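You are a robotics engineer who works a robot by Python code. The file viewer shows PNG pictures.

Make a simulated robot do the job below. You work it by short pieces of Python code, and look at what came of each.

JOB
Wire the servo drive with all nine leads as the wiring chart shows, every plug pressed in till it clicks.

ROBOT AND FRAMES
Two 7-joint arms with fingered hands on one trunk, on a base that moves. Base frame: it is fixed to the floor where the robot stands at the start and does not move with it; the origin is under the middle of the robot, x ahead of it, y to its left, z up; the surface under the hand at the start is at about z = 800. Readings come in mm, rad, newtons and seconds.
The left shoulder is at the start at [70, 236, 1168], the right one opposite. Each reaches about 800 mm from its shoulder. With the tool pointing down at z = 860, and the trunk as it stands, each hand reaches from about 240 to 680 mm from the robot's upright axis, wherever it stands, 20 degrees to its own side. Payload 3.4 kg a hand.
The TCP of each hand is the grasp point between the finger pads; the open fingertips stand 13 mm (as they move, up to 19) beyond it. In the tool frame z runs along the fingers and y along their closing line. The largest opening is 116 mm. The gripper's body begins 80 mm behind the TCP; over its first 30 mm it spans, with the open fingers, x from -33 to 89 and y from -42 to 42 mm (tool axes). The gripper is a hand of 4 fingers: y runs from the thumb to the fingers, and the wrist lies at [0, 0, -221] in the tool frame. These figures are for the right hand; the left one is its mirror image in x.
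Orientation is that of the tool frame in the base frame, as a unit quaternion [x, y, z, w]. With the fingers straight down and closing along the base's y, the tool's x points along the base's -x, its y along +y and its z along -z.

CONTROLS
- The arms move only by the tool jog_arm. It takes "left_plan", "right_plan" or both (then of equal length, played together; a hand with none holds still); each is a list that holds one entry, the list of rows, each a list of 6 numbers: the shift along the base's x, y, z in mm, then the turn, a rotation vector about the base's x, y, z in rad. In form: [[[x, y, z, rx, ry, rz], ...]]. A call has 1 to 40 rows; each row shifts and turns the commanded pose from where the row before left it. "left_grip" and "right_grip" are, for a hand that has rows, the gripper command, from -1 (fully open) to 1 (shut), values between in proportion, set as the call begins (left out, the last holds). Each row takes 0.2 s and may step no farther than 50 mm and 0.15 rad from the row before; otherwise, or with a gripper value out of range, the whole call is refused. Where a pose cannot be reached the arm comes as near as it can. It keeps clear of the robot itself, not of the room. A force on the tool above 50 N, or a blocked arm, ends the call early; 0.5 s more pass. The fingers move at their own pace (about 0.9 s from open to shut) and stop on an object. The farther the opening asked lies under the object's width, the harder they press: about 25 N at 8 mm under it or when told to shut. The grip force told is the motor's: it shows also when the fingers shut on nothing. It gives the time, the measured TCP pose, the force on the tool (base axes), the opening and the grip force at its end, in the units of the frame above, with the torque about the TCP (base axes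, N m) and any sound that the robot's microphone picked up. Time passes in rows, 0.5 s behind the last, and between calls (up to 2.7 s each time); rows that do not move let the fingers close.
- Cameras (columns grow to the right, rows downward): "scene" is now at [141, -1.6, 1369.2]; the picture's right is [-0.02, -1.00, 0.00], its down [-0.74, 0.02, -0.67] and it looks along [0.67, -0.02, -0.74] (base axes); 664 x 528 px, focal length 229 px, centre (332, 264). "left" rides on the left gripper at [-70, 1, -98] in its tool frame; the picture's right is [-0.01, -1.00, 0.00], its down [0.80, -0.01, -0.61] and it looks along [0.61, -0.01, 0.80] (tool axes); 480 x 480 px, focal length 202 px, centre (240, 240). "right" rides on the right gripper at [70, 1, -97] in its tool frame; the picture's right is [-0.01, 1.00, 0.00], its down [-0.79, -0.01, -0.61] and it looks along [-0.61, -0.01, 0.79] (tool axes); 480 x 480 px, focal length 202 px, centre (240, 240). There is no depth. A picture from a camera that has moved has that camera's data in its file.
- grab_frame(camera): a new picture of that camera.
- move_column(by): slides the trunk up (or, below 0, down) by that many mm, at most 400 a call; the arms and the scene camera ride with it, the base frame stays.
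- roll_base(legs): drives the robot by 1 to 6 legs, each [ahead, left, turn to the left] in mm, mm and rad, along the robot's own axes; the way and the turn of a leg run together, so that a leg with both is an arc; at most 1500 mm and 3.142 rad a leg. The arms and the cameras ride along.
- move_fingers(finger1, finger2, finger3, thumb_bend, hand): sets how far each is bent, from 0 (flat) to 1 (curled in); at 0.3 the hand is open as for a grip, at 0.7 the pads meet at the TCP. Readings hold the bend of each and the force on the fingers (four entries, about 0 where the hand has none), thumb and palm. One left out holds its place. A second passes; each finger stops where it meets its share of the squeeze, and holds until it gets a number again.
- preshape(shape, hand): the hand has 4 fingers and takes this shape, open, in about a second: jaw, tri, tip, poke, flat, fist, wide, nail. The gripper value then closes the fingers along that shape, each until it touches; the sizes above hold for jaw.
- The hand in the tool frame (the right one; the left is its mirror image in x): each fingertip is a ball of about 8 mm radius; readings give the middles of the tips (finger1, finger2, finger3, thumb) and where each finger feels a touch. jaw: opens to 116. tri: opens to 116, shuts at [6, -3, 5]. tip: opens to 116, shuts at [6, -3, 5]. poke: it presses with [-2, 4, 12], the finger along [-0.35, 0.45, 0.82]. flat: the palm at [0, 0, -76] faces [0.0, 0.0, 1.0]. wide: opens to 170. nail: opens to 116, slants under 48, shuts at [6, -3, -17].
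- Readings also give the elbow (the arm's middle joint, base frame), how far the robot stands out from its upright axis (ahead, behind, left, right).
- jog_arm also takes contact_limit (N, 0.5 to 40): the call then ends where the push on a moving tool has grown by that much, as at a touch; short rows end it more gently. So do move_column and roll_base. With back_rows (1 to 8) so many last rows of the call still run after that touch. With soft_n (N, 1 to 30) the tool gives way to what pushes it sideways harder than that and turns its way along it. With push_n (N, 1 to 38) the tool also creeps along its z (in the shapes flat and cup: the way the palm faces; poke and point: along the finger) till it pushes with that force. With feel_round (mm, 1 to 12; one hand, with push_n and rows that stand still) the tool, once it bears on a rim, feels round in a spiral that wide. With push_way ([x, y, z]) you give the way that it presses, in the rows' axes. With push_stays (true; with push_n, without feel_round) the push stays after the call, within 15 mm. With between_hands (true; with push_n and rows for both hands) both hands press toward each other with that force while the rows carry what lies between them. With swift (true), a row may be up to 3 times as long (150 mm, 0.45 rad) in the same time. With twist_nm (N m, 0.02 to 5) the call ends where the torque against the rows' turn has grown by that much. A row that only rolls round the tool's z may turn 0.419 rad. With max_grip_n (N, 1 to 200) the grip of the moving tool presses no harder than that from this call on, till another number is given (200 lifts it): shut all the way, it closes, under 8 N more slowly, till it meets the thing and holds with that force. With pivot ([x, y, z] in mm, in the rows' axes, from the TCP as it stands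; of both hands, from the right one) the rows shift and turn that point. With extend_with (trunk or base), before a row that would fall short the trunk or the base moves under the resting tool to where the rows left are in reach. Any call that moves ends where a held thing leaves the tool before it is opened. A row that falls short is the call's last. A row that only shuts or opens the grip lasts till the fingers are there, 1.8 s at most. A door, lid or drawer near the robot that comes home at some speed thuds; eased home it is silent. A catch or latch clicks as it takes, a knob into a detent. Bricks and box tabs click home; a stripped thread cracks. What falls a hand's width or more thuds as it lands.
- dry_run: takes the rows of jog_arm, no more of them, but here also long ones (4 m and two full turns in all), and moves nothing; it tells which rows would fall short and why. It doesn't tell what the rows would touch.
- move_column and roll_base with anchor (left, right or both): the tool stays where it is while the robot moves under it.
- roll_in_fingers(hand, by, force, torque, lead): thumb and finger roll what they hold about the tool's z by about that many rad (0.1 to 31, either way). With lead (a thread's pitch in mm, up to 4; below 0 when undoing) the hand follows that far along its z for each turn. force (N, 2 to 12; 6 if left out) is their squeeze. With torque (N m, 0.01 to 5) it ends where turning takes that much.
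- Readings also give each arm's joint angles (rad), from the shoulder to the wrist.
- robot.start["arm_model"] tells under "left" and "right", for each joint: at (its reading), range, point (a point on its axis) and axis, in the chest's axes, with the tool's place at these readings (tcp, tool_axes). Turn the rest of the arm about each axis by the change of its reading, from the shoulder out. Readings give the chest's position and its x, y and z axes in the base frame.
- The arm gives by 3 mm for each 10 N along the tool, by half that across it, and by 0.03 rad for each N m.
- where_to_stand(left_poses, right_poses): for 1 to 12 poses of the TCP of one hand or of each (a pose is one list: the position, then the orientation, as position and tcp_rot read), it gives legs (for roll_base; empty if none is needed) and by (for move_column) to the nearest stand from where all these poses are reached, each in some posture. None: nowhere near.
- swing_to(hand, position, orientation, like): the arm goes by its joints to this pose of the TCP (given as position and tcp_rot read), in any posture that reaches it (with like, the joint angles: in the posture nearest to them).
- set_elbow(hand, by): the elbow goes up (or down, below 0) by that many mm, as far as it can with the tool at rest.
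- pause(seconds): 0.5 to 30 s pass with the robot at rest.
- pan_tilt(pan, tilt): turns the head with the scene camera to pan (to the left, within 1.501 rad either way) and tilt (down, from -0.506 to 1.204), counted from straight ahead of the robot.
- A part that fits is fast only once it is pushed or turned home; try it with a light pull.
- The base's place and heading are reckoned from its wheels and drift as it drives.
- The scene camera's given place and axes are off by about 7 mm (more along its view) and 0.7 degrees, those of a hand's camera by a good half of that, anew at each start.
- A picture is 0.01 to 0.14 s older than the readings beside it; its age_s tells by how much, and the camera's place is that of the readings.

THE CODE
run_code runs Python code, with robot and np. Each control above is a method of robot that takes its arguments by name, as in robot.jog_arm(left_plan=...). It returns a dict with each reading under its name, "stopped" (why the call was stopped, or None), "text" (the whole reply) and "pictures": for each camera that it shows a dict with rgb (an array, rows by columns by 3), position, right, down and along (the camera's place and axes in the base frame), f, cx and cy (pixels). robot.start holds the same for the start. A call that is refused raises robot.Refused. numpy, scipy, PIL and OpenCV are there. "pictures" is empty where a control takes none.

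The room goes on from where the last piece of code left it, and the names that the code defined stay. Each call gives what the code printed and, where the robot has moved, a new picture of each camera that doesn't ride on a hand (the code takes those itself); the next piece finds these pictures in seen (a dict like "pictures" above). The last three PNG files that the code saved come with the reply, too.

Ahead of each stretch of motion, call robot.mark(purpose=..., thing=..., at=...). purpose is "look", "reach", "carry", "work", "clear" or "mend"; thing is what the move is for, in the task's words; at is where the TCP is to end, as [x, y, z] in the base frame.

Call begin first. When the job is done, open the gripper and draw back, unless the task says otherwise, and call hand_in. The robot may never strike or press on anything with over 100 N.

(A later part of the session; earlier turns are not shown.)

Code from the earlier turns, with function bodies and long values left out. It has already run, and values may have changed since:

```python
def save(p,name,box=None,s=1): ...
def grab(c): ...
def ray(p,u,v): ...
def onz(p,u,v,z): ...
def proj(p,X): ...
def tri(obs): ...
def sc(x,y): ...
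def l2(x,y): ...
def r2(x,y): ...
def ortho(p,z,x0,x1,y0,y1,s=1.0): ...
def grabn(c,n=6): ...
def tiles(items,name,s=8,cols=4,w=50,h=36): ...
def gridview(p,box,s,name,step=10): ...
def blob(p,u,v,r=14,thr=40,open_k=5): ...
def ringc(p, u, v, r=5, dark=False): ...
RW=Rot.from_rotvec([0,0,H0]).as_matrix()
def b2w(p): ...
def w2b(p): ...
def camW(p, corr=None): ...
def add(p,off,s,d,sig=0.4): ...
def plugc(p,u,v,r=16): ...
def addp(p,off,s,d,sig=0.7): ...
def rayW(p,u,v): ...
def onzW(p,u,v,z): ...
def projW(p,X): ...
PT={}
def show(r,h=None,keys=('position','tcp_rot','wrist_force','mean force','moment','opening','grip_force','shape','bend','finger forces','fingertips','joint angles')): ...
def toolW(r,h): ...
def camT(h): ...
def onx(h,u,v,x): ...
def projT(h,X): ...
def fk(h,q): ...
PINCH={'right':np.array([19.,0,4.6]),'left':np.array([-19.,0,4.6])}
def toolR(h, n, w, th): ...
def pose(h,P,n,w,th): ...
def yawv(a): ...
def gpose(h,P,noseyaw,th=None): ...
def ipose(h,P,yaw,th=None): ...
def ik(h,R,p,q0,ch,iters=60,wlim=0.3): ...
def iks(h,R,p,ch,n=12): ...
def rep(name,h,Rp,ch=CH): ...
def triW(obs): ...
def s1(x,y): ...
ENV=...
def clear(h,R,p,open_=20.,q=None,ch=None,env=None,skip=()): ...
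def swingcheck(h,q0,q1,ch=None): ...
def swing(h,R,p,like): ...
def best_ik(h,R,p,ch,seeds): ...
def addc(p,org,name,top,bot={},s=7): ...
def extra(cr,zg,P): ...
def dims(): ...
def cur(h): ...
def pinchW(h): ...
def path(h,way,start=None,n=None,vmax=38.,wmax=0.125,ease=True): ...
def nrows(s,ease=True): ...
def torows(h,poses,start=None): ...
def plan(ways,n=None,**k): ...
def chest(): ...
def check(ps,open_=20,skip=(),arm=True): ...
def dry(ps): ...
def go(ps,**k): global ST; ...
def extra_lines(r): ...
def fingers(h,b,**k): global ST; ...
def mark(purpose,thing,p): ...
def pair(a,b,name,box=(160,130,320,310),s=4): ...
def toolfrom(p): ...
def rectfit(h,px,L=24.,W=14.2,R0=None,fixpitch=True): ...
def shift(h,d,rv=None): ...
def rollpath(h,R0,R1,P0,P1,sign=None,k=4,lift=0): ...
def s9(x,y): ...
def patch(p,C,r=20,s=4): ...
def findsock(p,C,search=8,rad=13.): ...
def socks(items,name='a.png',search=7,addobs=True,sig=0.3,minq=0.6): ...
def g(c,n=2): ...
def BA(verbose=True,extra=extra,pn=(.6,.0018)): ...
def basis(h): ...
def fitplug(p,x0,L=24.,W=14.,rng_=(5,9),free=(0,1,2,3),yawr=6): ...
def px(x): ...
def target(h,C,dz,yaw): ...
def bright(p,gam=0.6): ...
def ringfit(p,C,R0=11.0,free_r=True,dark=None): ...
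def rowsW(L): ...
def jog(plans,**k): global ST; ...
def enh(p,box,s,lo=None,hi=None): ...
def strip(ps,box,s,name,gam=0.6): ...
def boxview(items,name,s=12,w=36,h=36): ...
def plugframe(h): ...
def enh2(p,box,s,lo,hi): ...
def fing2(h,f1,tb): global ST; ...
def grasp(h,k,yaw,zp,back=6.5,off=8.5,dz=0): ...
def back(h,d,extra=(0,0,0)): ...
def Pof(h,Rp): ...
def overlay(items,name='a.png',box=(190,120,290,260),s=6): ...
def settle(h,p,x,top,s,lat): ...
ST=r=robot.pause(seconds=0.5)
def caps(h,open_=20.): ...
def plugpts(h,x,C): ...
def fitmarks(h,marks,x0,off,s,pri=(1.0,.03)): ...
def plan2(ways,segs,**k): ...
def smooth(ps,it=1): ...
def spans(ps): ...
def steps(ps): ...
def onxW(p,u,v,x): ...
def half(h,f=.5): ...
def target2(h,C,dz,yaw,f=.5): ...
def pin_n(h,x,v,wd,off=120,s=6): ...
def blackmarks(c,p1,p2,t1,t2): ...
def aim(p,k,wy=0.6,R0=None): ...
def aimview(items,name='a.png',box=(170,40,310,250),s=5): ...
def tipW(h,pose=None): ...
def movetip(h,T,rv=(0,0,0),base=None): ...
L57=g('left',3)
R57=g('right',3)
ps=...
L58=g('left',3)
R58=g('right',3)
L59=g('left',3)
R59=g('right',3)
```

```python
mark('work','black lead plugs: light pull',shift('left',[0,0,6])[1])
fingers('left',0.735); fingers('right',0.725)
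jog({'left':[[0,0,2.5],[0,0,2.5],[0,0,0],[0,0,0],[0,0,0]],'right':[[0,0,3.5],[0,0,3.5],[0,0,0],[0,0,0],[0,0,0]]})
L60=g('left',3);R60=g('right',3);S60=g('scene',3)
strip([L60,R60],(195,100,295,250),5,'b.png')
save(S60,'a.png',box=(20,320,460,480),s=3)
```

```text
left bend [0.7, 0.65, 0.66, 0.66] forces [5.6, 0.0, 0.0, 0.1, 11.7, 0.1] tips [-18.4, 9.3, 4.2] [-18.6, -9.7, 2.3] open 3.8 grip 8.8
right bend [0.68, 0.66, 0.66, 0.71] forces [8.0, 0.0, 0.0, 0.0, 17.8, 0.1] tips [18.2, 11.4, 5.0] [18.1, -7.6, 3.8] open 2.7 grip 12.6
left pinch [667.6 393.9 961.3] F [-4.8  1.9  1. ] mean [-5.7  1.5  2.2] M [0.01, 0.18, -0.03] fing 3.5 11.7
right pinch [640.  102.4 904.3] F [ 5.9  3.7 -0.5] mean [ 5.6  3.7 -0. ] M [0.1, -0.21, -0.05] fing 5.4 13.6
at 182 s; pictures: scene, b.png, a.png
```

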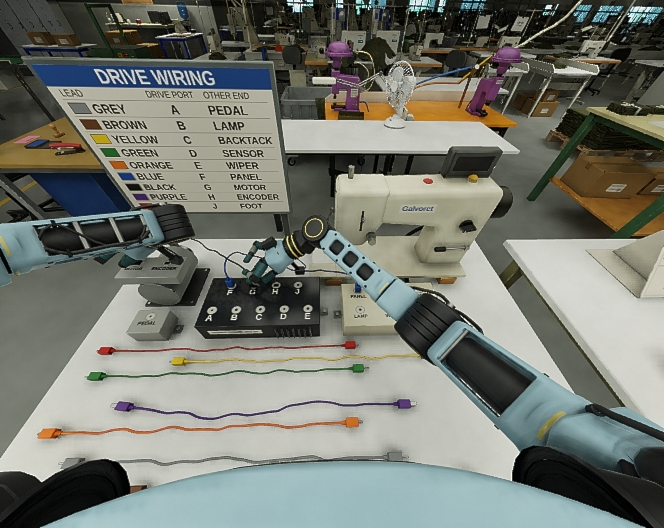

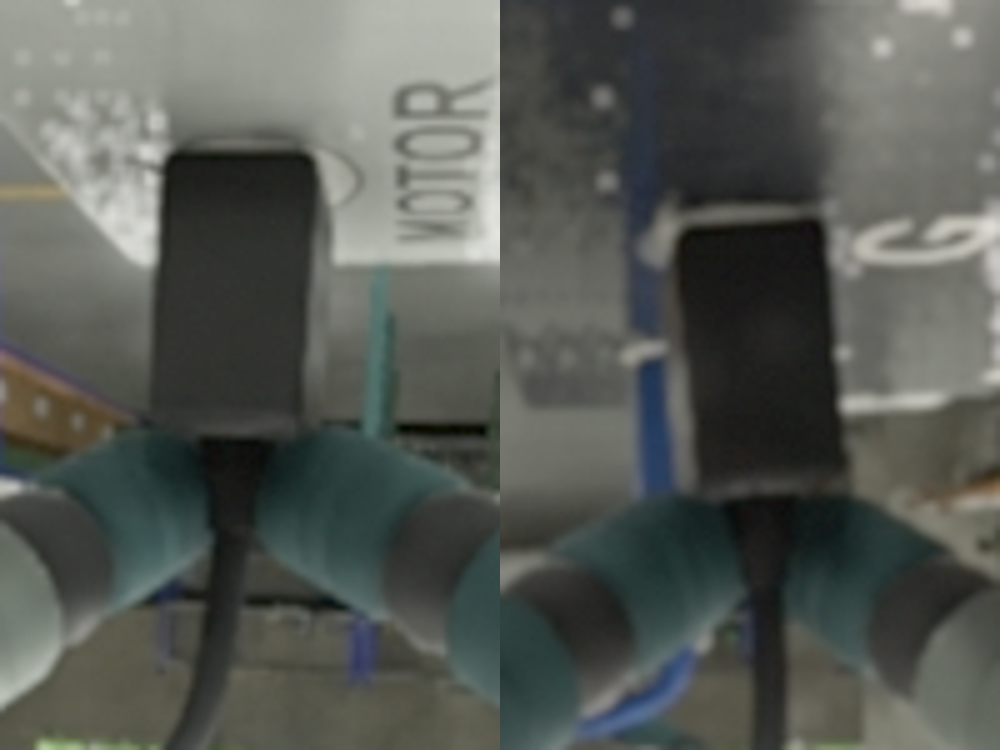

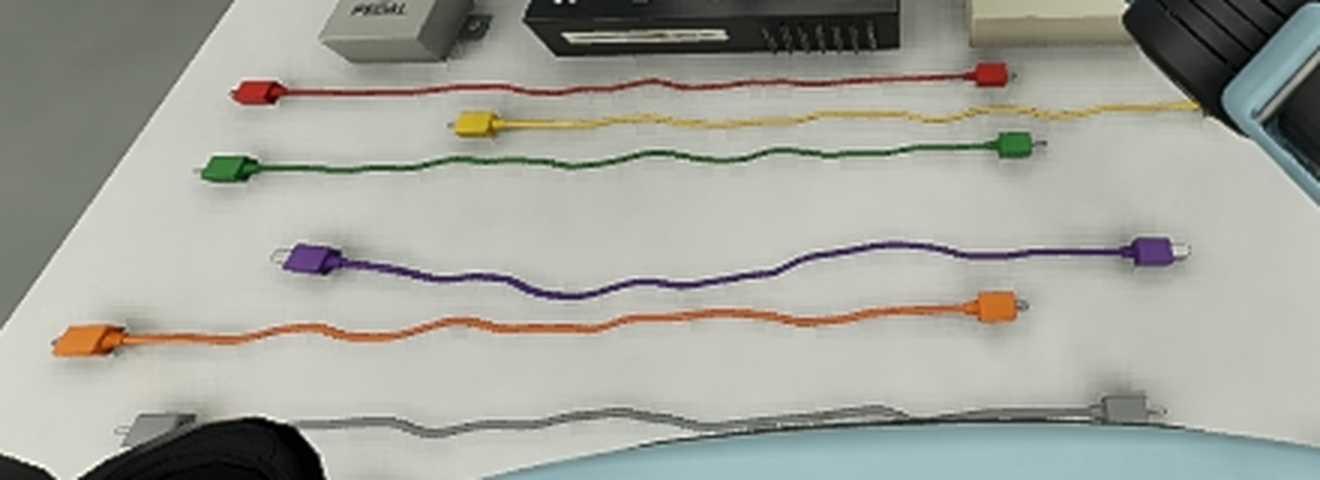

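```python
jog({'left':[[-1,0,2],[0,0,2],[0,0,0],[0,0,0]],'right':[[1,0,1.5],[0,0,1.5],[0,0,0],[0,0,0]]})
L61=g('left',3);R61=g('right',3)
strip([L61,R61],(195,100,295,250),5,'b.png')
for k,(u,v) in dict(purpleL=(20+310/3,320+259/3),purpleR=(20+1154/3,320+251/3),orangeL=(20+88/3,320+341/3),orangeR=(20+996/3,320+307/3),greenL=(20+227/3,320+169/3),greenR=(20+1016/3,320+145/3),yellowL=(20+475/3,320+125/3),redL=(20+257/3,320+93/3),redR=(20+991/3,320+75/3)).items():
    print(k,onzW(S60,u,v,808),PT[k])
```

```text
left pinch [667.3 393.8 963.4] F [-3.7  0.8 -3.5] mean [-4.   1.4 -3.8] M [0.04, 0.13, 0.0] fing 3.3 7.4
right pinch [639.2 102.1 904.4] F [5.3 2.  0.1] mean [4.5 3.1 0.1] M [0.1, -0.18, -0.04] fing 5.5 11.9
purpleL [366.7 337.  808. ] [365.6 338.7 809.5]
purpleR [ 358.9 -268.5  808. ] [ 357.9 -264.1  809.5]
orangeL [322.4 455.5 808. ] [321.7 455.1 807.4]
orangeR [ 327.6 -150.   808. ] [ 327.  -148.6  807.4]
greenL [428.3 433.7 808. ] [427.5 432.  807.4]
greenR [ 434.3 -174.8  808. ] [ 434.3 -172.1  807.4]
yellowL [457.8 259.2 808. ] [457.2 257.8 807.2]
redL [486.8 447.2 808. ] [486.3 446.6 807.4]
redR [ 491.5 -159.2  808. ] [ 491.5 -158.1  807.4]
at 183 s; pictures: scene, b.png
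```

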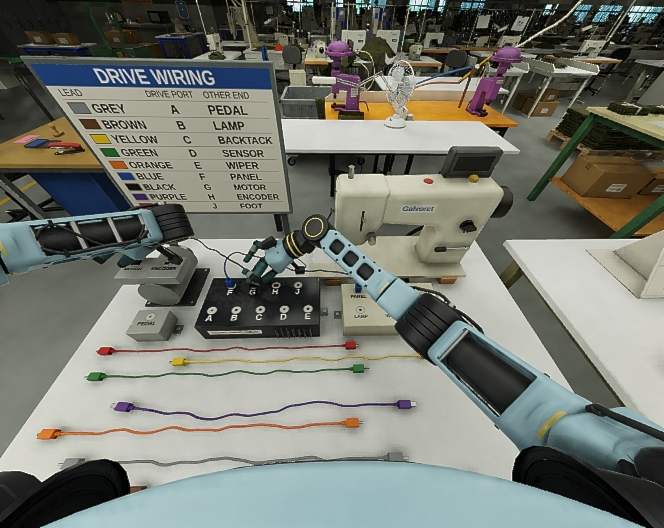

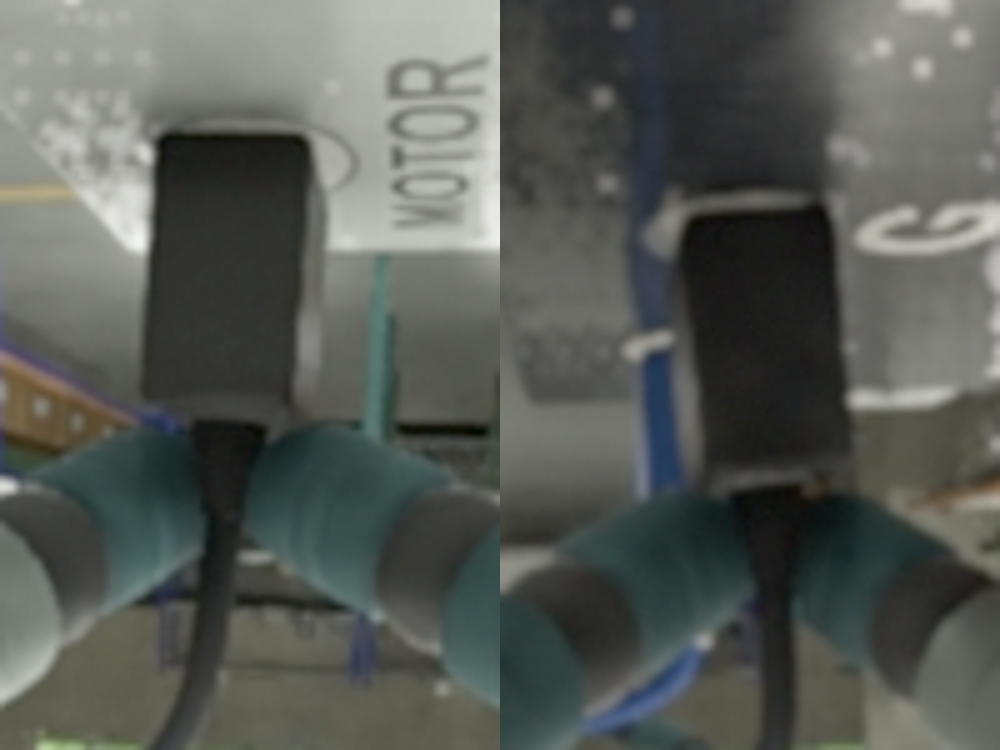

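```python
ENV['pG']=([629,90,869],[645,110,908]); ENV['pMOTOR']=([660,383,929],[676,403,968])
a=onzW(S60,20+275/3,320+257/3,808);b=onzW(S60,20+342/3,320+263/3,808); print(np.degrees(np.arctan2(*(a-b)[[1,0]])))
a=onzW(S60,20+1188/3,320+250/3,808);b=onzW(S60,20+1120/3,320+252/3,808); print(np.degrees(np.arctan2(*(a-b)[[1,0]])))
PT['purpleL']=np.array([366.,337.5,808]); PT['purpleR']=np.array([358.3,-265.5,808])
GL=grasp('left','purpleL',86,810,off=0,dz=32); GR=grasp('right','purpleR',-90,810,off=0,dz=32)
bl=back('left',45,(0,0,5)); br=back('right',45,(-14,0,5))
wl=rollpath('left',bl[0],GL[0],Pof('left',bl),Pof('left',GL)+[0,0,25],sign=-1,k=6,lift=35)
wr=rollpath('right',br[0],GR[0],Pof('right',br),Pof('right',GR)+[0,0,25],k=6,lift=45)
ps=smooth(plan2({'left':[[bl],wl,[GL]],'right':[[br],wr,[GR]]},[3,24,2]))
steps(ps); check(ps,36,skip=[('pG','tip'),('pMOTOR','tip'),('pG','fing'),('pMOTOR','fing')]); spans(ps); dry(ps)
```

```text
84.50603513036447
-89.76883832954964
left 31 max step 17.6 turn 0.129
right 31 max step 20.3 turn 0.066
left 31 rows; clearance (26.5, 'motbox', 'cam', 0) margin 0.02 err 92.7 [0.59, 1.73, -1.34, 2.49, 0.67, -1.53, -2.1]
right 31 rows; clearance (6.7, 'head', 'arm', 2) margin 0.17 err 0.0 [1.68, 0.2, -2.18, 2.3, 1.52, -1.52, -1.07]
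span [299, 299, 310, 333, 357, 381, 405, 429, 454, 479, 503, 528, 553, 578, 590, 590]
left hand would fall short: row 19, 20, 21, 22, 23, 24, 25, 26, 27 (row 19: joint 4 at its end (1 is at the shoulder); short by 9.0 mm and 0.07 rad; the last pose is in reach with the trunk moved by 50.0 mm; with extend_with the robot looks for a place from which the rows are in reach)
left fingertips at the last pose, as now bent (base frame): [[661.0, 404.0, 844.0], [641.0, 364.0, 844.0], [682.0, 354.0, 845.0], [679.0, 399.0, 848.0]]
right fingertips at the last pose, as now bent (base frame): [[549.0, -177.0, 844.0], [549.0, -132.0, 846.0], [590.0, -140.0, 844.0], [566.0, -180.0, 847.0]]
at 183 s; pictures: scene
```

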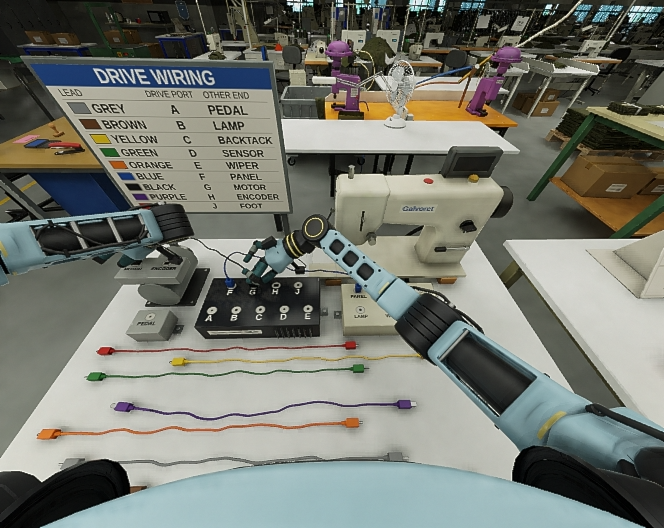

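```python
mark('clear','black lead plugs',back('left',45,(0,0,5))[1])
fingers('left',0.6); fingers('right',0.6)
bl=back('left',45,(0,0,5)); br=back('right',45,(-16,0,5))
ps=plan({'left':[bl],'right':[back('right',20,(-4,0,2)),br]},n=3); check(ps,36,skip=[('pG','tip'),('pMOTOR','tip'),('pG','fing'),('pMOTOR','fing')])
go(ps)
L62=g('left',2);R62=g('right',2)
strip([L62,R62],(140,40,340,300),3,'b.png')
```

```text
left bend [0.6, 0.65, 0.66, 0.6] forces [0.1, 0.1, 0.1, 0.0, 0.0, 0.1] tips [-18.9, 21.8, 5.1] [-19.2, -22.4, 4.3] open 29.8 grip 0.1
right bend [0.6, 0.66, 0.66, 0.59] forces [0.0, 0.0, 0.0, 0.0, 0.0, 0.0] tips [19.3, 22.2, 4.1] [19.2, -22.9, 4.1] open 30.9 grip 0.2
left 3 rows; clearance (37.1, 'motbox', 'tip', 0) margin 0.15 err 0.0 [1.84, 0.93, -2.07, 1.73, 0.79, -1.86, 0.6]
right 3 rows; clearance (3.4, 'head', 'arm', 1) margin 0.33 err 0.0 [0.94, 0.06, -0.91, 1.15, 1.64, -1.15, -2.58]
left pinch [661.  353.6 994.7] err [ 1.8 -0.8  1.5] [ 0. -0. -0.] F [ 0.3 -0.6  0.1] q [1.94, 0.91, -2.18, 1.74, 0.84, -1.83, 0.63]
right pinch [628.9  60.3 933.9] err [-0.9 -1.5  0.2] [0. 0. 0.] F [ 0.4 -1.   0. ] q [0.88, 0.02, -0.81, 1.18, 1.53, -1.22, -2.57]
at 187 s; pictures: scene, b.png
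```

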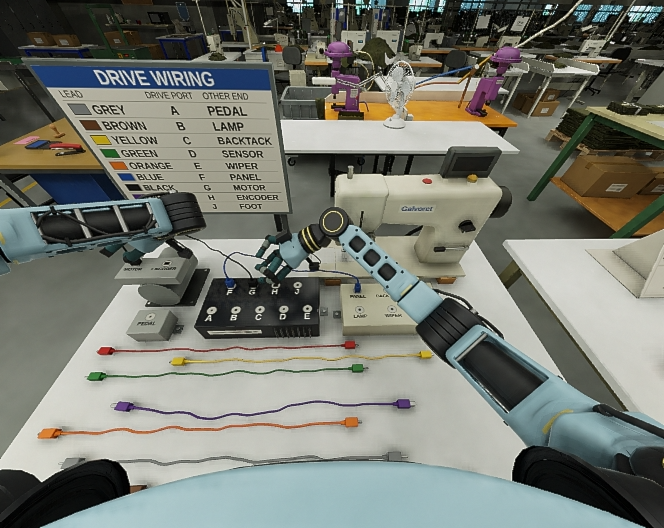

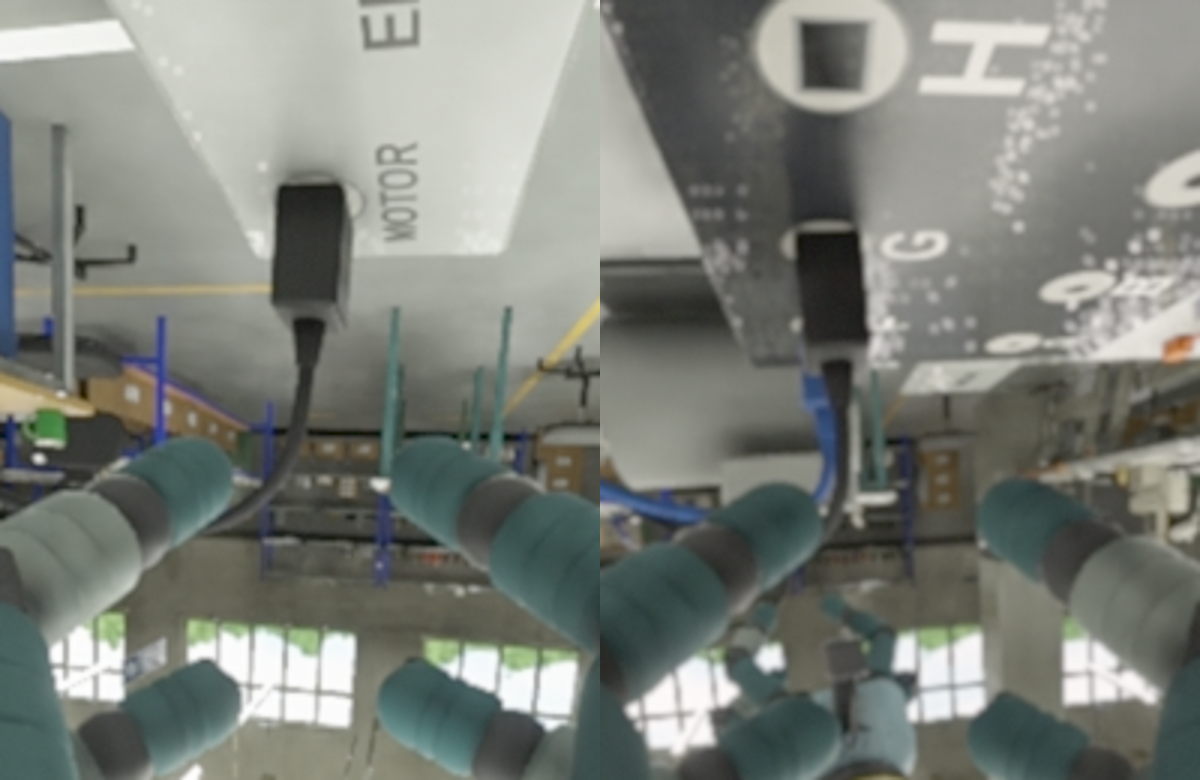

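```python
R,p=cur('right'); q=np.array(ST['right_joint angles'])
for dz in (0,20,40,60,80): print(dz,[clear('right',R,p+[0,0,dz],30,q,chest()+[0,0,dz],env={k:ENV[k]}) for k in ('head','knob','lever')])
S62=g('scene',3); save(S62,'a.png',box=(160,170,440,330),s=5)
print(chest(), fk('right',q)[2][5][0]+chest())
```

```text
0 [(10.9, 'head', 'arm'), (50.9, 'knob', 'arm'), (17.6, 'lever', 'arm')]
20 [(10.9, 'head', 'arm'), (63.4, 'knob', 'arm'), (24.7, 'lever', 'arm')]
40 [(10.9, 'head', 'arm'), (77.2, 'knob', 'arm'), (35.7, 'lever', 'arm')]
60 [(12.0, 'head', 'arm'), (92.5, 'knob', 'arm'), (49.5, 'lever', 'arm')]
80 [(17.6, 'head', 'wrist'), (108.8, 'knob', 'arm'), (65.0, 'lever', 'arm')]
[ 137.3  -98.1 1168.2] [ 660.1 -126.8 1062.1]
at 187 s; pictures: a.png
```

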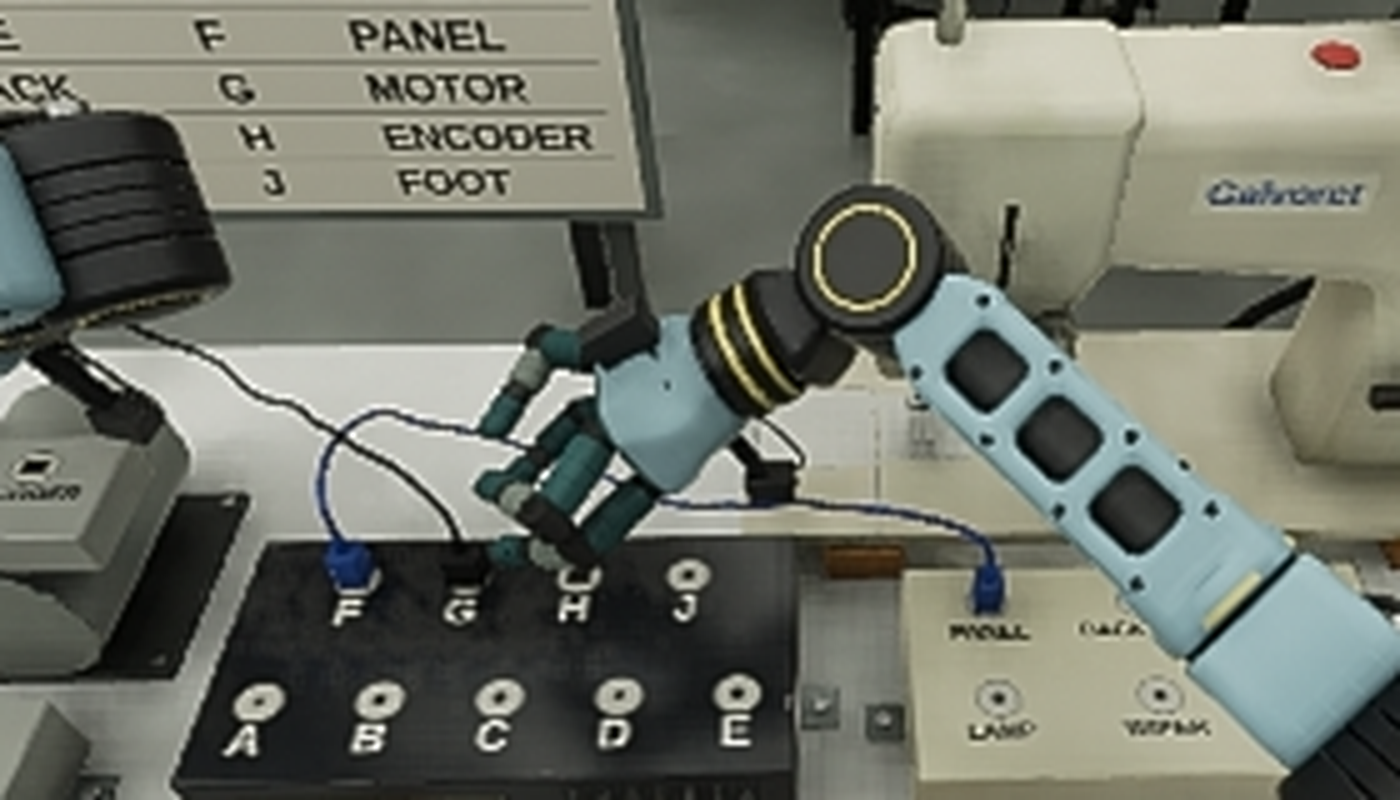

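```python
GL=grasp('left','purpleL',85,810,off=0,dz=32); GR=grasp('right','purpleR',-90,810,off=0,dz=32)
mark('reach','purple lead plugs',GL[1])
ST=robot.move_column(by=80); extra_lines(ST); print(chest(),pinchW('left'),pinchW('right'))
bl=cur('left');br=cur('right')
wl=rollpath('left',bl[0],GL[0],Pof('left',bl),Pof('left',GL)+[0,0,20],sign=-1,k=6,lift=0)
wr=rollpath('right',br[0],GR[0],Pof('right',br),Pof('right',GR)+[0,0,20],k=6,lift=10)
ps=smooth(plan2({'left':[wl,[GL]],'right':[wr,[GR]]},[23,2]))
steps(ps); check(ps,36); spans(ps); dry(ps)
```

```text
[ 138.2  -96.9 1247. ] [ 660.2  354.3 1073.8] [ 630.    59.8 1012. ]
left 27 max step 18.0 turn 0.135
right 27 max step 20.5 turn 0.069
left 27 rows; clearance (33.7, 'table', 'spare', 26) margin 0.06 err 0.0 [0.62, 1.52, -1.6, 2.37, 0.47, -1.45, -2.02]
right 27 rows; clearance (16.5, 'head', 'arm', 0) margin 0.33 err 0.0 [1.34, 0.24, -2.2, 2.11, 1.23, -1.61, -1.12]
span [305, 326, 350, 374, 399, 424, 449, 475, 500, 526, 552, 577, 590, 590]
every row is in reach
left fingertips at the last pose, as now bent (base frame): [[649.0, 409.0, 841.0], [640.0, 366.0, 841.0], [681.0, 355.0, 841.0], [693.0, 397.0, 842.0]]
right fingertips at the last pose, as now bent (base frame): [[540.0, -173.0, 843.0], [549.0, -129.0, 844.0], [590.0, -137.0, 843.0], [584.0, -179.0, 844.0]]
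at 189 s; pictures: scene
```

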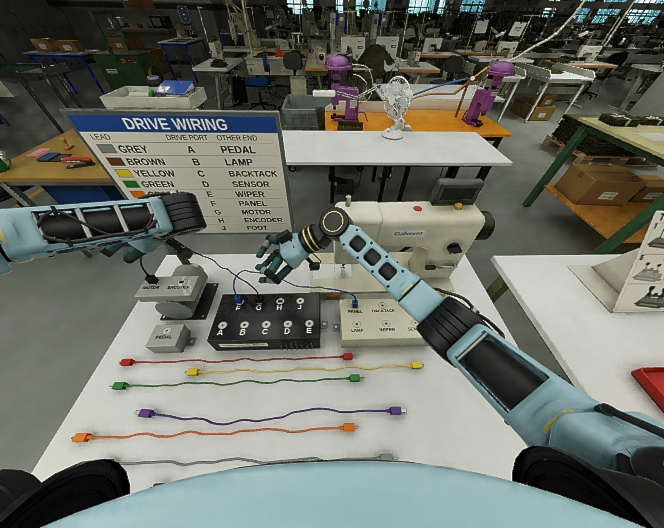

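```python
go(ps)
L63=g('left',3);R63=g('right',3)
def guess(p,k,top,yaw):
    h=p['cam'];Rt,t=toolfrom(p);B=Rt@basis(h); P=t+Rt@PINCH[h]
    d=B.T@(np.array([PT[k][0],PT[k][1],top])-P); n=B.T@yawv(yaw)
    return np.array([d[0],d[1],d[2],np.arctan2(n[1],n[0]),0.])
DP=(25.4,15,16)
xl=fitplug(L63,guess(L63,'purpleL',816.3,85),25.4,15,rng_=(6,6),free=(0,1,2,3)); xr=fitplug(R63,guess(R63,'purpleR',816.3,-90),25.4,15,rng_=(6,6),free=(0,1,2,3))
print(px(guess(L63,'purpleL',816.3,85)),px(xl)); print(px(guess(R63,'purpleR',816.3,-90)),px(xr))
overlay([(L63,xl,DP),(R63,xr,DP)],'a.png')
```

```text
left pinch [366.8 332.8 842.1] err [1.4 1.7 0.1] [-0.1 -0.   0.1] F [0.  0.5 0.4] q [1.32, 1.52, -2.3, 2.37, 0.48, -1.43, -2.0]
right pinch [ 357.3 -258.8  843.3] err [-0.9  0.2  1.2] [-0.1 -0.2 -0.2] F [-0.   0.8 -0.1] q [1.23, 0.31, -2.1, 2.11, 1.14, -1.72, -1.16]
[s 5.5 lat -0.5 top -26.1 yaw 0.0 pitch 0.0] [s 1.0 lat 0.8 top -24.8 yaw 1.7 pitch 0.0]
[s 7.1 lat -2.6 top -26.0 yaw -0.3 pitch 0.0] [s 9.2 lat -2.4 top -26.0 yaw 0.7 pitch 0.0]
at 195 s; pictures: scene, a.png
```

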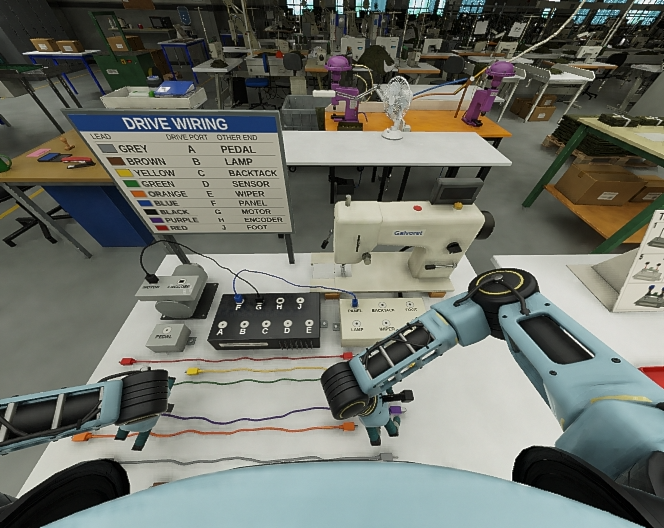

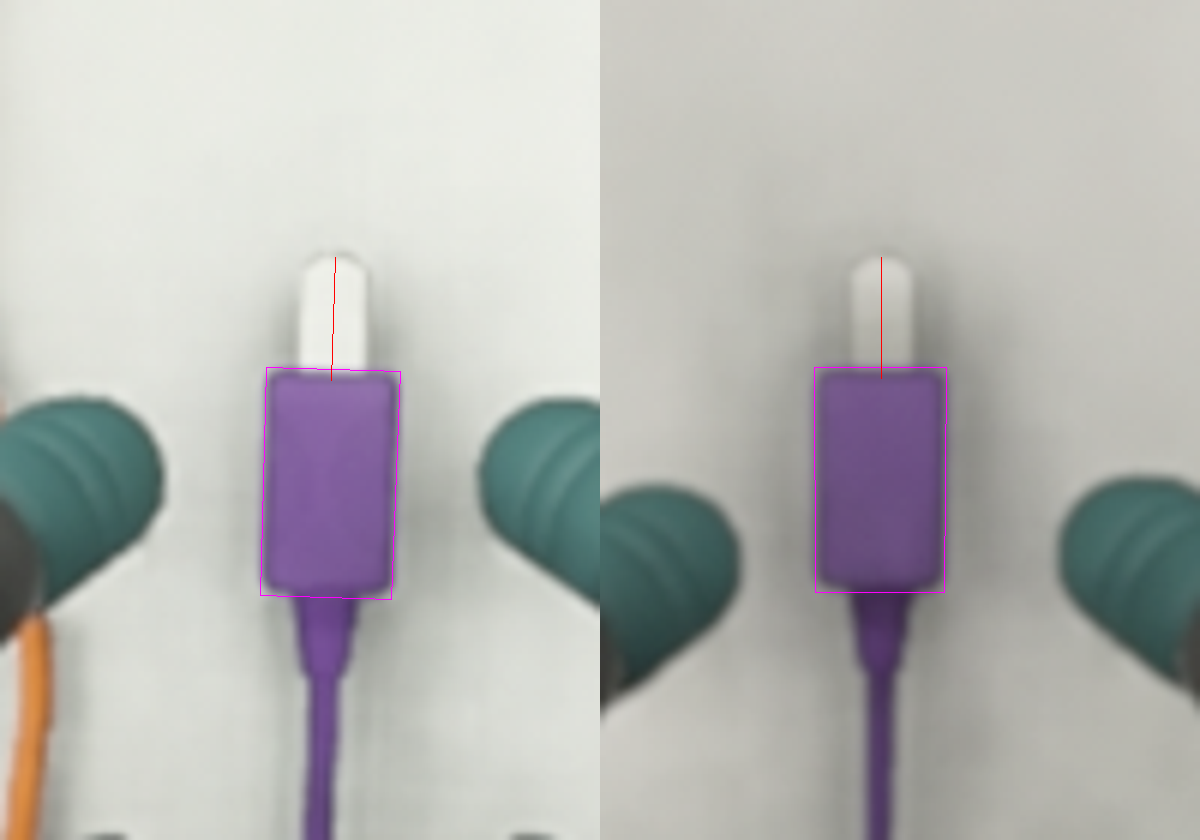

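```python
tl=settle('left',L63,xl,6.3,6.5,0); tr=settle('right',R63,xr,6.0,6.5,0)
print(Pof('left',tl),Pof('right',tr))
ps=plan({'left':[(tl[0],tl[1]+[0,0,12]),tl],'right':[(tr[0],tr[1]+[0,0,12]),tr]},n=4); check(ps,30)
go(ps)
L64=g('left',3);R64=g('right',3)
xl=fitplug(L64,[6.5,0,6.3,0,0],25.4,15,rng_=(4,4)); xr=fitplug(R64,[6.5,0,6.,0,0],25.4,15,rng_=(4,4)); print(px(xl),px(xr))
overlay([(L64,xl,DP),(R64,xr,DP)],'a.png')
```

```text
[367.2 327.1 811. ] [ 359.8 -261.6  811.3]
left 4 rows; clearance (2.7, 'table', 'spare', 3) margin 0.17 err 0.0 [0.77, 1.43, -1.82, 2.27, 0.42, -1.41, -1.99]
right 4 rows; clearance (2.8, 'table', 'spare', 3) margin 0.34 err 0.0 [1.23, 0.27, -2.19, 2.01, 1.12, -1.62, -1.17]
left pinch [366.9 326.  810.2] err [-0.2 -1.2 -0.7] [-0.1  0.2  0.2] F [-0.5 -0.3 -1. ] q [1.16, 1.4, -2.22, 2.28, 0.44, -1.39, -1.92]
right pinch [ 360.5 -261.6  811.5] err [0.6 0.  0.2] [-0.   0.3  0. ] F [-0.3  0.1  0.1] q [1.18, 0.3, -2.14, 2.02, 1.09, -1.66, -1.19]
[s 6.9 lat -0.9 top 6.6 yaw -0.2 pitch 0.0] [s 6.7 lat 0.7 top 5.1 yaw 0.8 pitch 0.0]
at 197 s; pictures: scene, a.png
```

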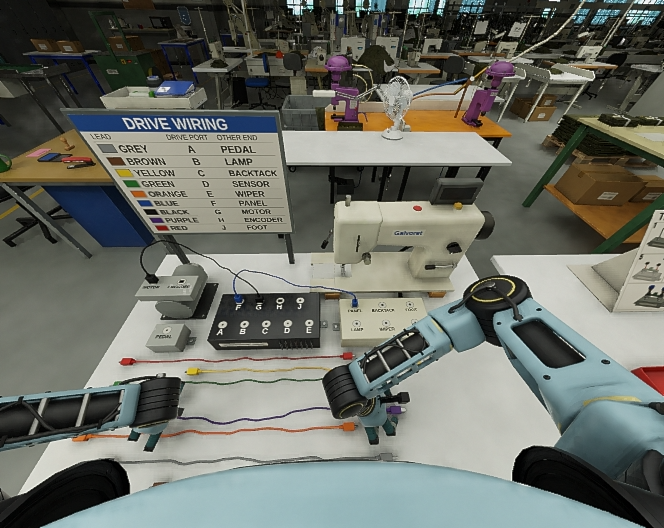

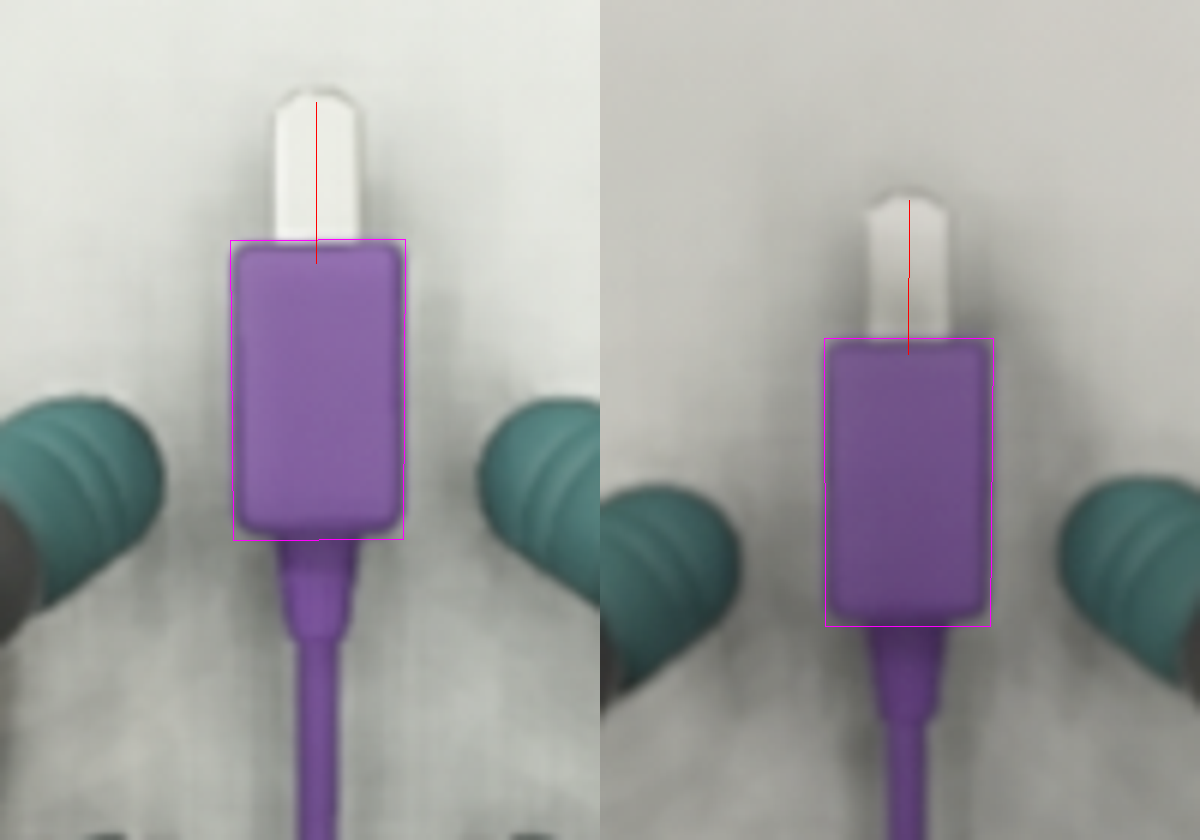

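```python
fing2('left',0.695,0.675); fing2('right',0.695,0.675)
L65=g('left',3);R65=g('right',3)
xl=fitplug(L65,[6.5,-2,6.3,0,0],25.4,15,rng_=(4,6)); xr=fitplug(R65,[6.5,2,6.,0,0],25.4,15,rng_=(4,6)); print(px(xl),px(xr))
overlay([(L65,xl,DP),(R65,xr,DP)],'a.png')
```

```text
left bend [0.63, 0.65, 0.66, 0.67] forces [11.2, 0.0, 0.0, 0.1, 2.9, 0.0] tips [-18.6, 17.3, 8.2] [-19.4, -12.8, 4.0] F [-1.8 -0.1  5. ]
right bend [0.65, 0.66, 0.66, 0.68] forces [8.8, 0.0, 0.0, 0.0, 7.5, 0.1] tips [18.7, 15.1, 7.4] [18.9, -12.3, 5.0] F [0.  0.3 1.2]
[s 10.0 lat -3.9 top 5.3 yaw -2.9 pitch 0.0] [s 7.2 lat 1.6 top 2.2 yaw 0.8 pitch 0.0]
at 200 s; pictures: scene, a.png
```

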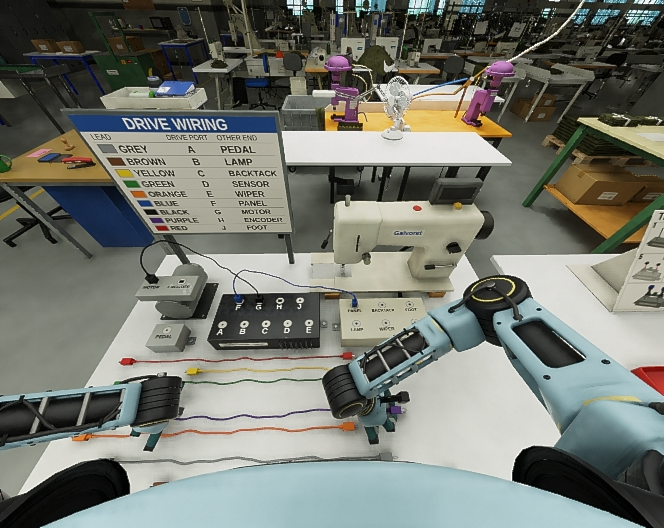

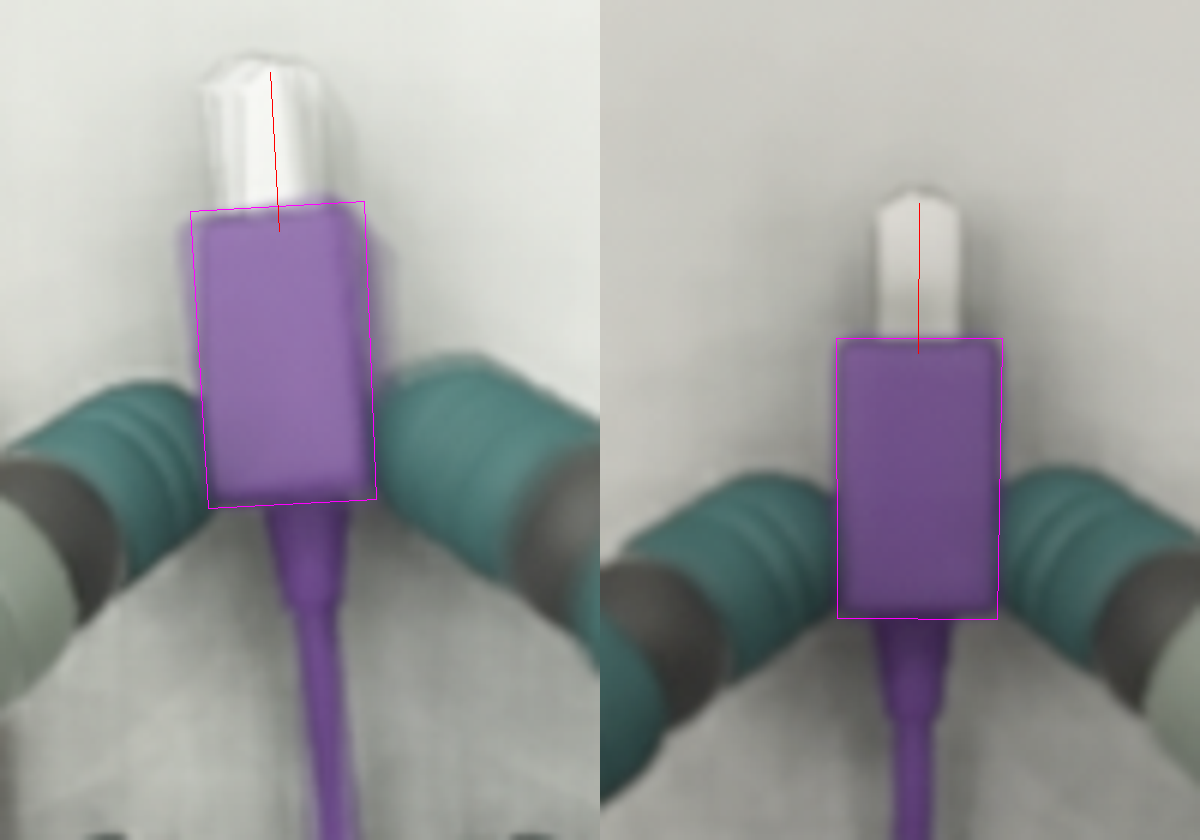

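```python
L66=g('left',3);R66=g('right',3)
strip([L66,R66],(190,120,290,260),6,'a.png',gam=.8)
ST=robot.pause(0.5); print(ST['left_finger forces'],ST['left_fingertips'],ST['left_bend'],RW.T@np.array(ST['left_mean force']),pinchW('left'),ST['right_finger forces'],ST['right_fingertips'])
```

```text
Traceback (most recent call last):
  File "code103", line 4, in <module>
    ST=robot.pause(0.5); print(ST['left_finger forces'],ST['left_fingertips'],ST['left_bend'],RW.T@np.array(ST['left_mean force']),pinchW('left'),ST['right_finger forces'],ST['right_fingertips'])
TypeError: Robot.__getattr__.<locals>.call() takes 0 positional arguments but 1 was given
at 201 s; pictures: a.png
```

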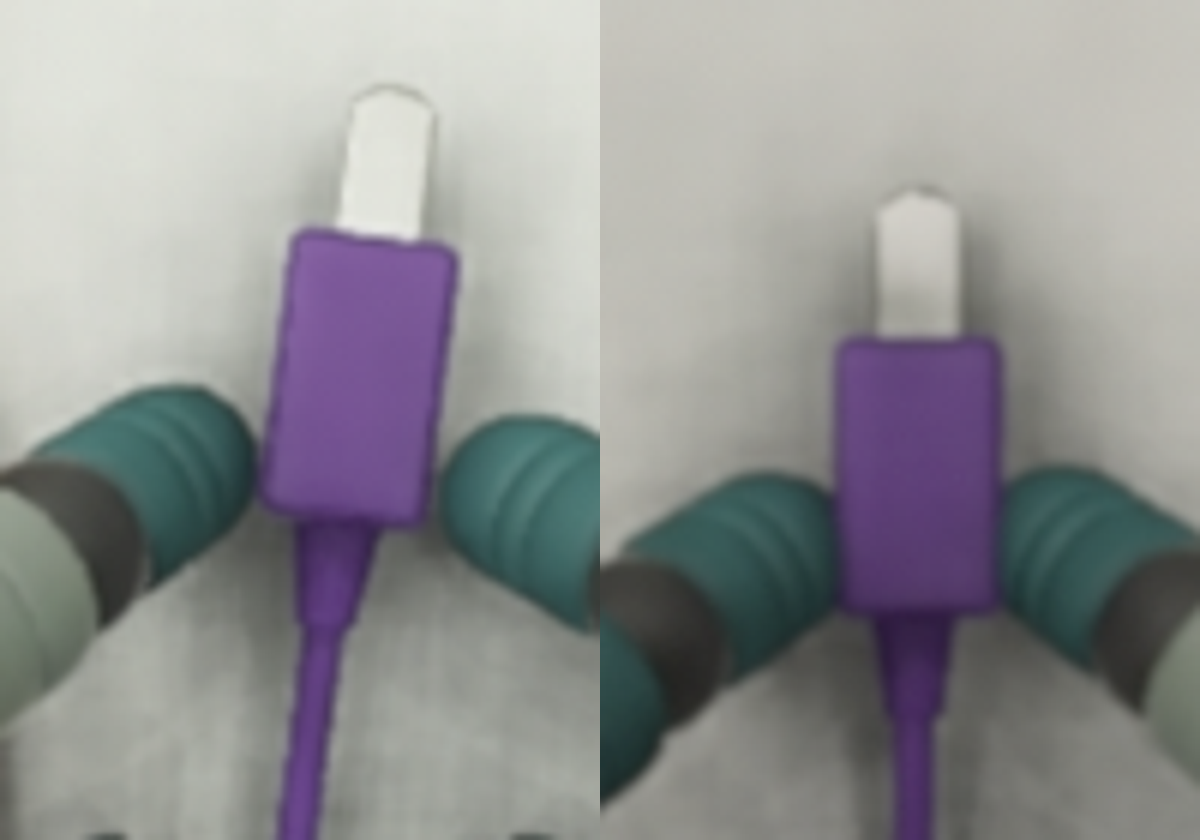

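```python
ST=robot.pause(seconds=0.5); print(ST['left_finger forces'],ST['left_fingertips'],ST['left_bend'],RW.T@np.array(ST['left_mean force']),pinchW('left'),'\n',ST['right_finger forces'],ST['right_fingertips'],ST['right_bend'],RW.T@np.array(ST['right_mean force']),pinchW('right'))
print(ST['text'])
```

```text
[9.9, 0.0, 0.1, 0.0, 4.5, 0.0] [[-19.0, 14.8, 8.4], [18.3, 21.2, -17.3], [19.2, -21.0, -17.2], [-18.5, -12.0, 5.4]] [0.64, 0.65, 0.66, 0.69] [-1.9  0.8  7.3] [365.8 325.3 813.1] 
 [8.8, 0.0, 0.0, 0.0, 7.4, 0.0] [[18.7, 15.1, 7.4], [-18.7, 20.1, -17.6], [-19.4, -20.6, -16.8], [18.9, -12.3, 5.0]] [0.65, 0.66, 0.66, 0.68] [0.5 0.  2.6] [ 359.8 -261.3  812.7]
time: 201.2
left_position: [665.2, 379.1, 807.6]
left_tcp_rot: [-0.578, 0.774, 0.157, 0.206]
left_wrist_force: [0.9, 0.5, 8.7]
left_mean force: [-1.69, 1.11, 7.34]
left_moment: [0.15, 0.02, -0.06]
left_opening: 12.4
left_grip_force: 7.5
left_shape: fingers
left_bend: [0.64, 0.65, 0.66, 0.69]
left_finger forces: [9.9, 0.0, 0.1, 0.0, 4.5, 0.0]
left_fingertips: [[-19.0, 14.8, 8.4], [18.3, 21.2, -17.3], [19.2, -21.0, -17.2], [-18.5, -12.0, 5.4]]
left_touch: [[-15.5, 12.9, 13.0], -, -, [-17.9, -7.1, 7.2]]
left_joint angles: [1.159, 1.398, -2.22, 2.281, 0.452, -1.4, -1.925]
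left_elbow: [581.9, 492.1, 1204.8]
right_position: [566.3, -161.2, 807.1]
right_tcp_rot: [-0.616, 0.744, -0.165, -0.201]
right_wrist_force: [0.7, -0.1, 2.0]
right_mean force: [0.5, -0.07, 2.59]
right_moment: [-0.04, 0.03, 0.01]
right_opening: 12.1
right_grip_force: 7.9
right_shape: fingers
right_bend: [0.65, 0.66, 0.66, 0.68]
right_finger forces: [8.8, 0.0, 0.0, 0.0, 7.4, 0.0]
right_fingertips: [[18.7, 15.1, 7.4], [-18.7, 20.1, -17.6], [-19.4, -20.6, -16.8], [18.9, -12.3, 5.0]]
right_touch: [[18.5, 10.1, 9.2], -, -, [19.2, -7.1, 4.8]]
right_joint angles: [1.182, 0.298, -2.143, 2.016, 1.091, -1.667, -1.189]
right_elbow: [623.7, -322.4, 1133.0]
trunk travel left (down, up): [-754.0, 186.0]
robot x, y, heading: [366.8, 15.4, -0.171]
stands out: [387.0, 263.0, 571.0, 359.0]
chest position: [370.6, 19.8, 1246.1]
chest axes: [[0.9848, -0.1738, -0.0011], [0.1738, 0.9848, -0.0005], [0.0012, 0.0003, 1.0]]
head pan, tilt: [-0.023, 0.834]
at 201 s; pictures: scene
```

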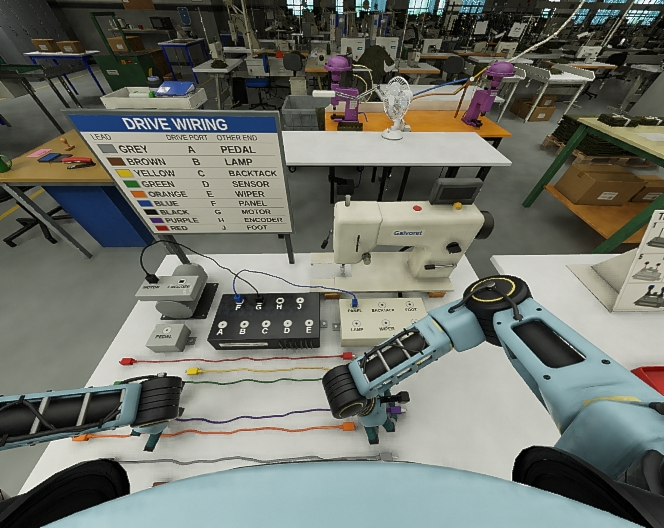

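```python
P_=[g('left',1) for _ in range(3)]
strip(P_,(190,120,290,260),4,'a.png',gam=.8)
```

```text
at 201 s; pictures: a.png
```

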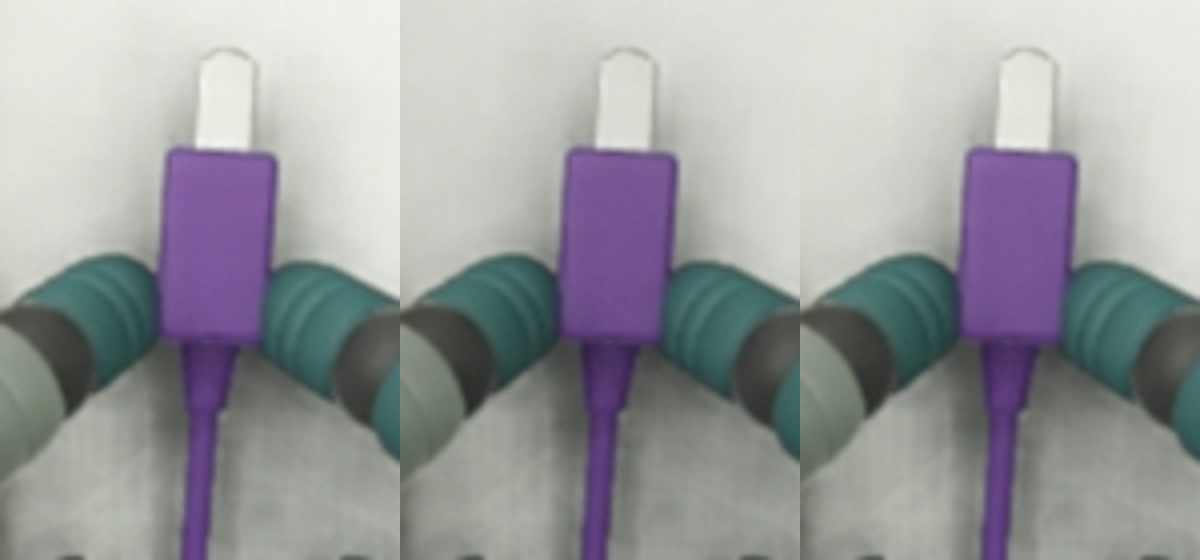

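```python
mark('carry','purple lead',shift('left',[10,-5,35])[1])
ps=plan({'left':[shift('left',[0,0,12]),shift('left',[8,-4,35])],'right':[shift('right',[0,0,12]),shift('right',[8,12,35])]},n=4); go(ps)
for h in ('left','right'): print(ST[h+'_finger forces'],ST[h+'_fingertips'][0],ST[h+'_fingertips'][3],ST[h+'_touch'])
L67=g('left',3);R67=g('right',3)
xl=fitplug(L67,[7.5,0,5,0,0],25.4,15,rng_=(4,6)); xr=fitplug(R67,[6.5,2,4.,0,0],25.4,15,rng_=(4,6)); print(px(xl),px(xr))
overlay([(L67,xl,DP),(R67,xr,DP)],'a.png')
```

```text
left pinch [374.4 321.  844.6] err [ 0.6 -0.4 -3.5] [-0.2 -0.3 -0.2] F [0.1 0.2 0. ] q [1.21, 1.48, -2.17, 2.38, 0.5, -1.46, -2.01]
right pinch [ 367.4 -248.4  846.1] err [-0.4  0.9 -1.5] [ 0.1 -0.1 -0.1] F [ 0.6 -0.1 -0.5] q [1.23, 0.3, -2.07, 2.07, 1.17, -1.73, -1.18]
[2.1, 0.1, 0.0, 0.1, 2.2, 0.0] [-19.0, 13.1, 8.5] [-21.0, -15.5, 4.4] [[-19.7, 6.3, 8.0], None, None, [-21.0, -9.4, 6.0]]
[6.5, 0.0, 0.0, 0.0, 6.5, 0.0] [18.6, 15.8, 7.1] [19.0, -10.8, 4.8] [[17.9, 10.3, 7.3], None, None, [18.9, -5.7, 5.2]]
[s 10.5 lat 0.6 top 5.1 yaw -3.5 pitch 0.0] [s 7.5 lat 2.1 top 1.4 yaw -0.1 pitch 0.0]
at 203 s; pictures: scene, a.png
```

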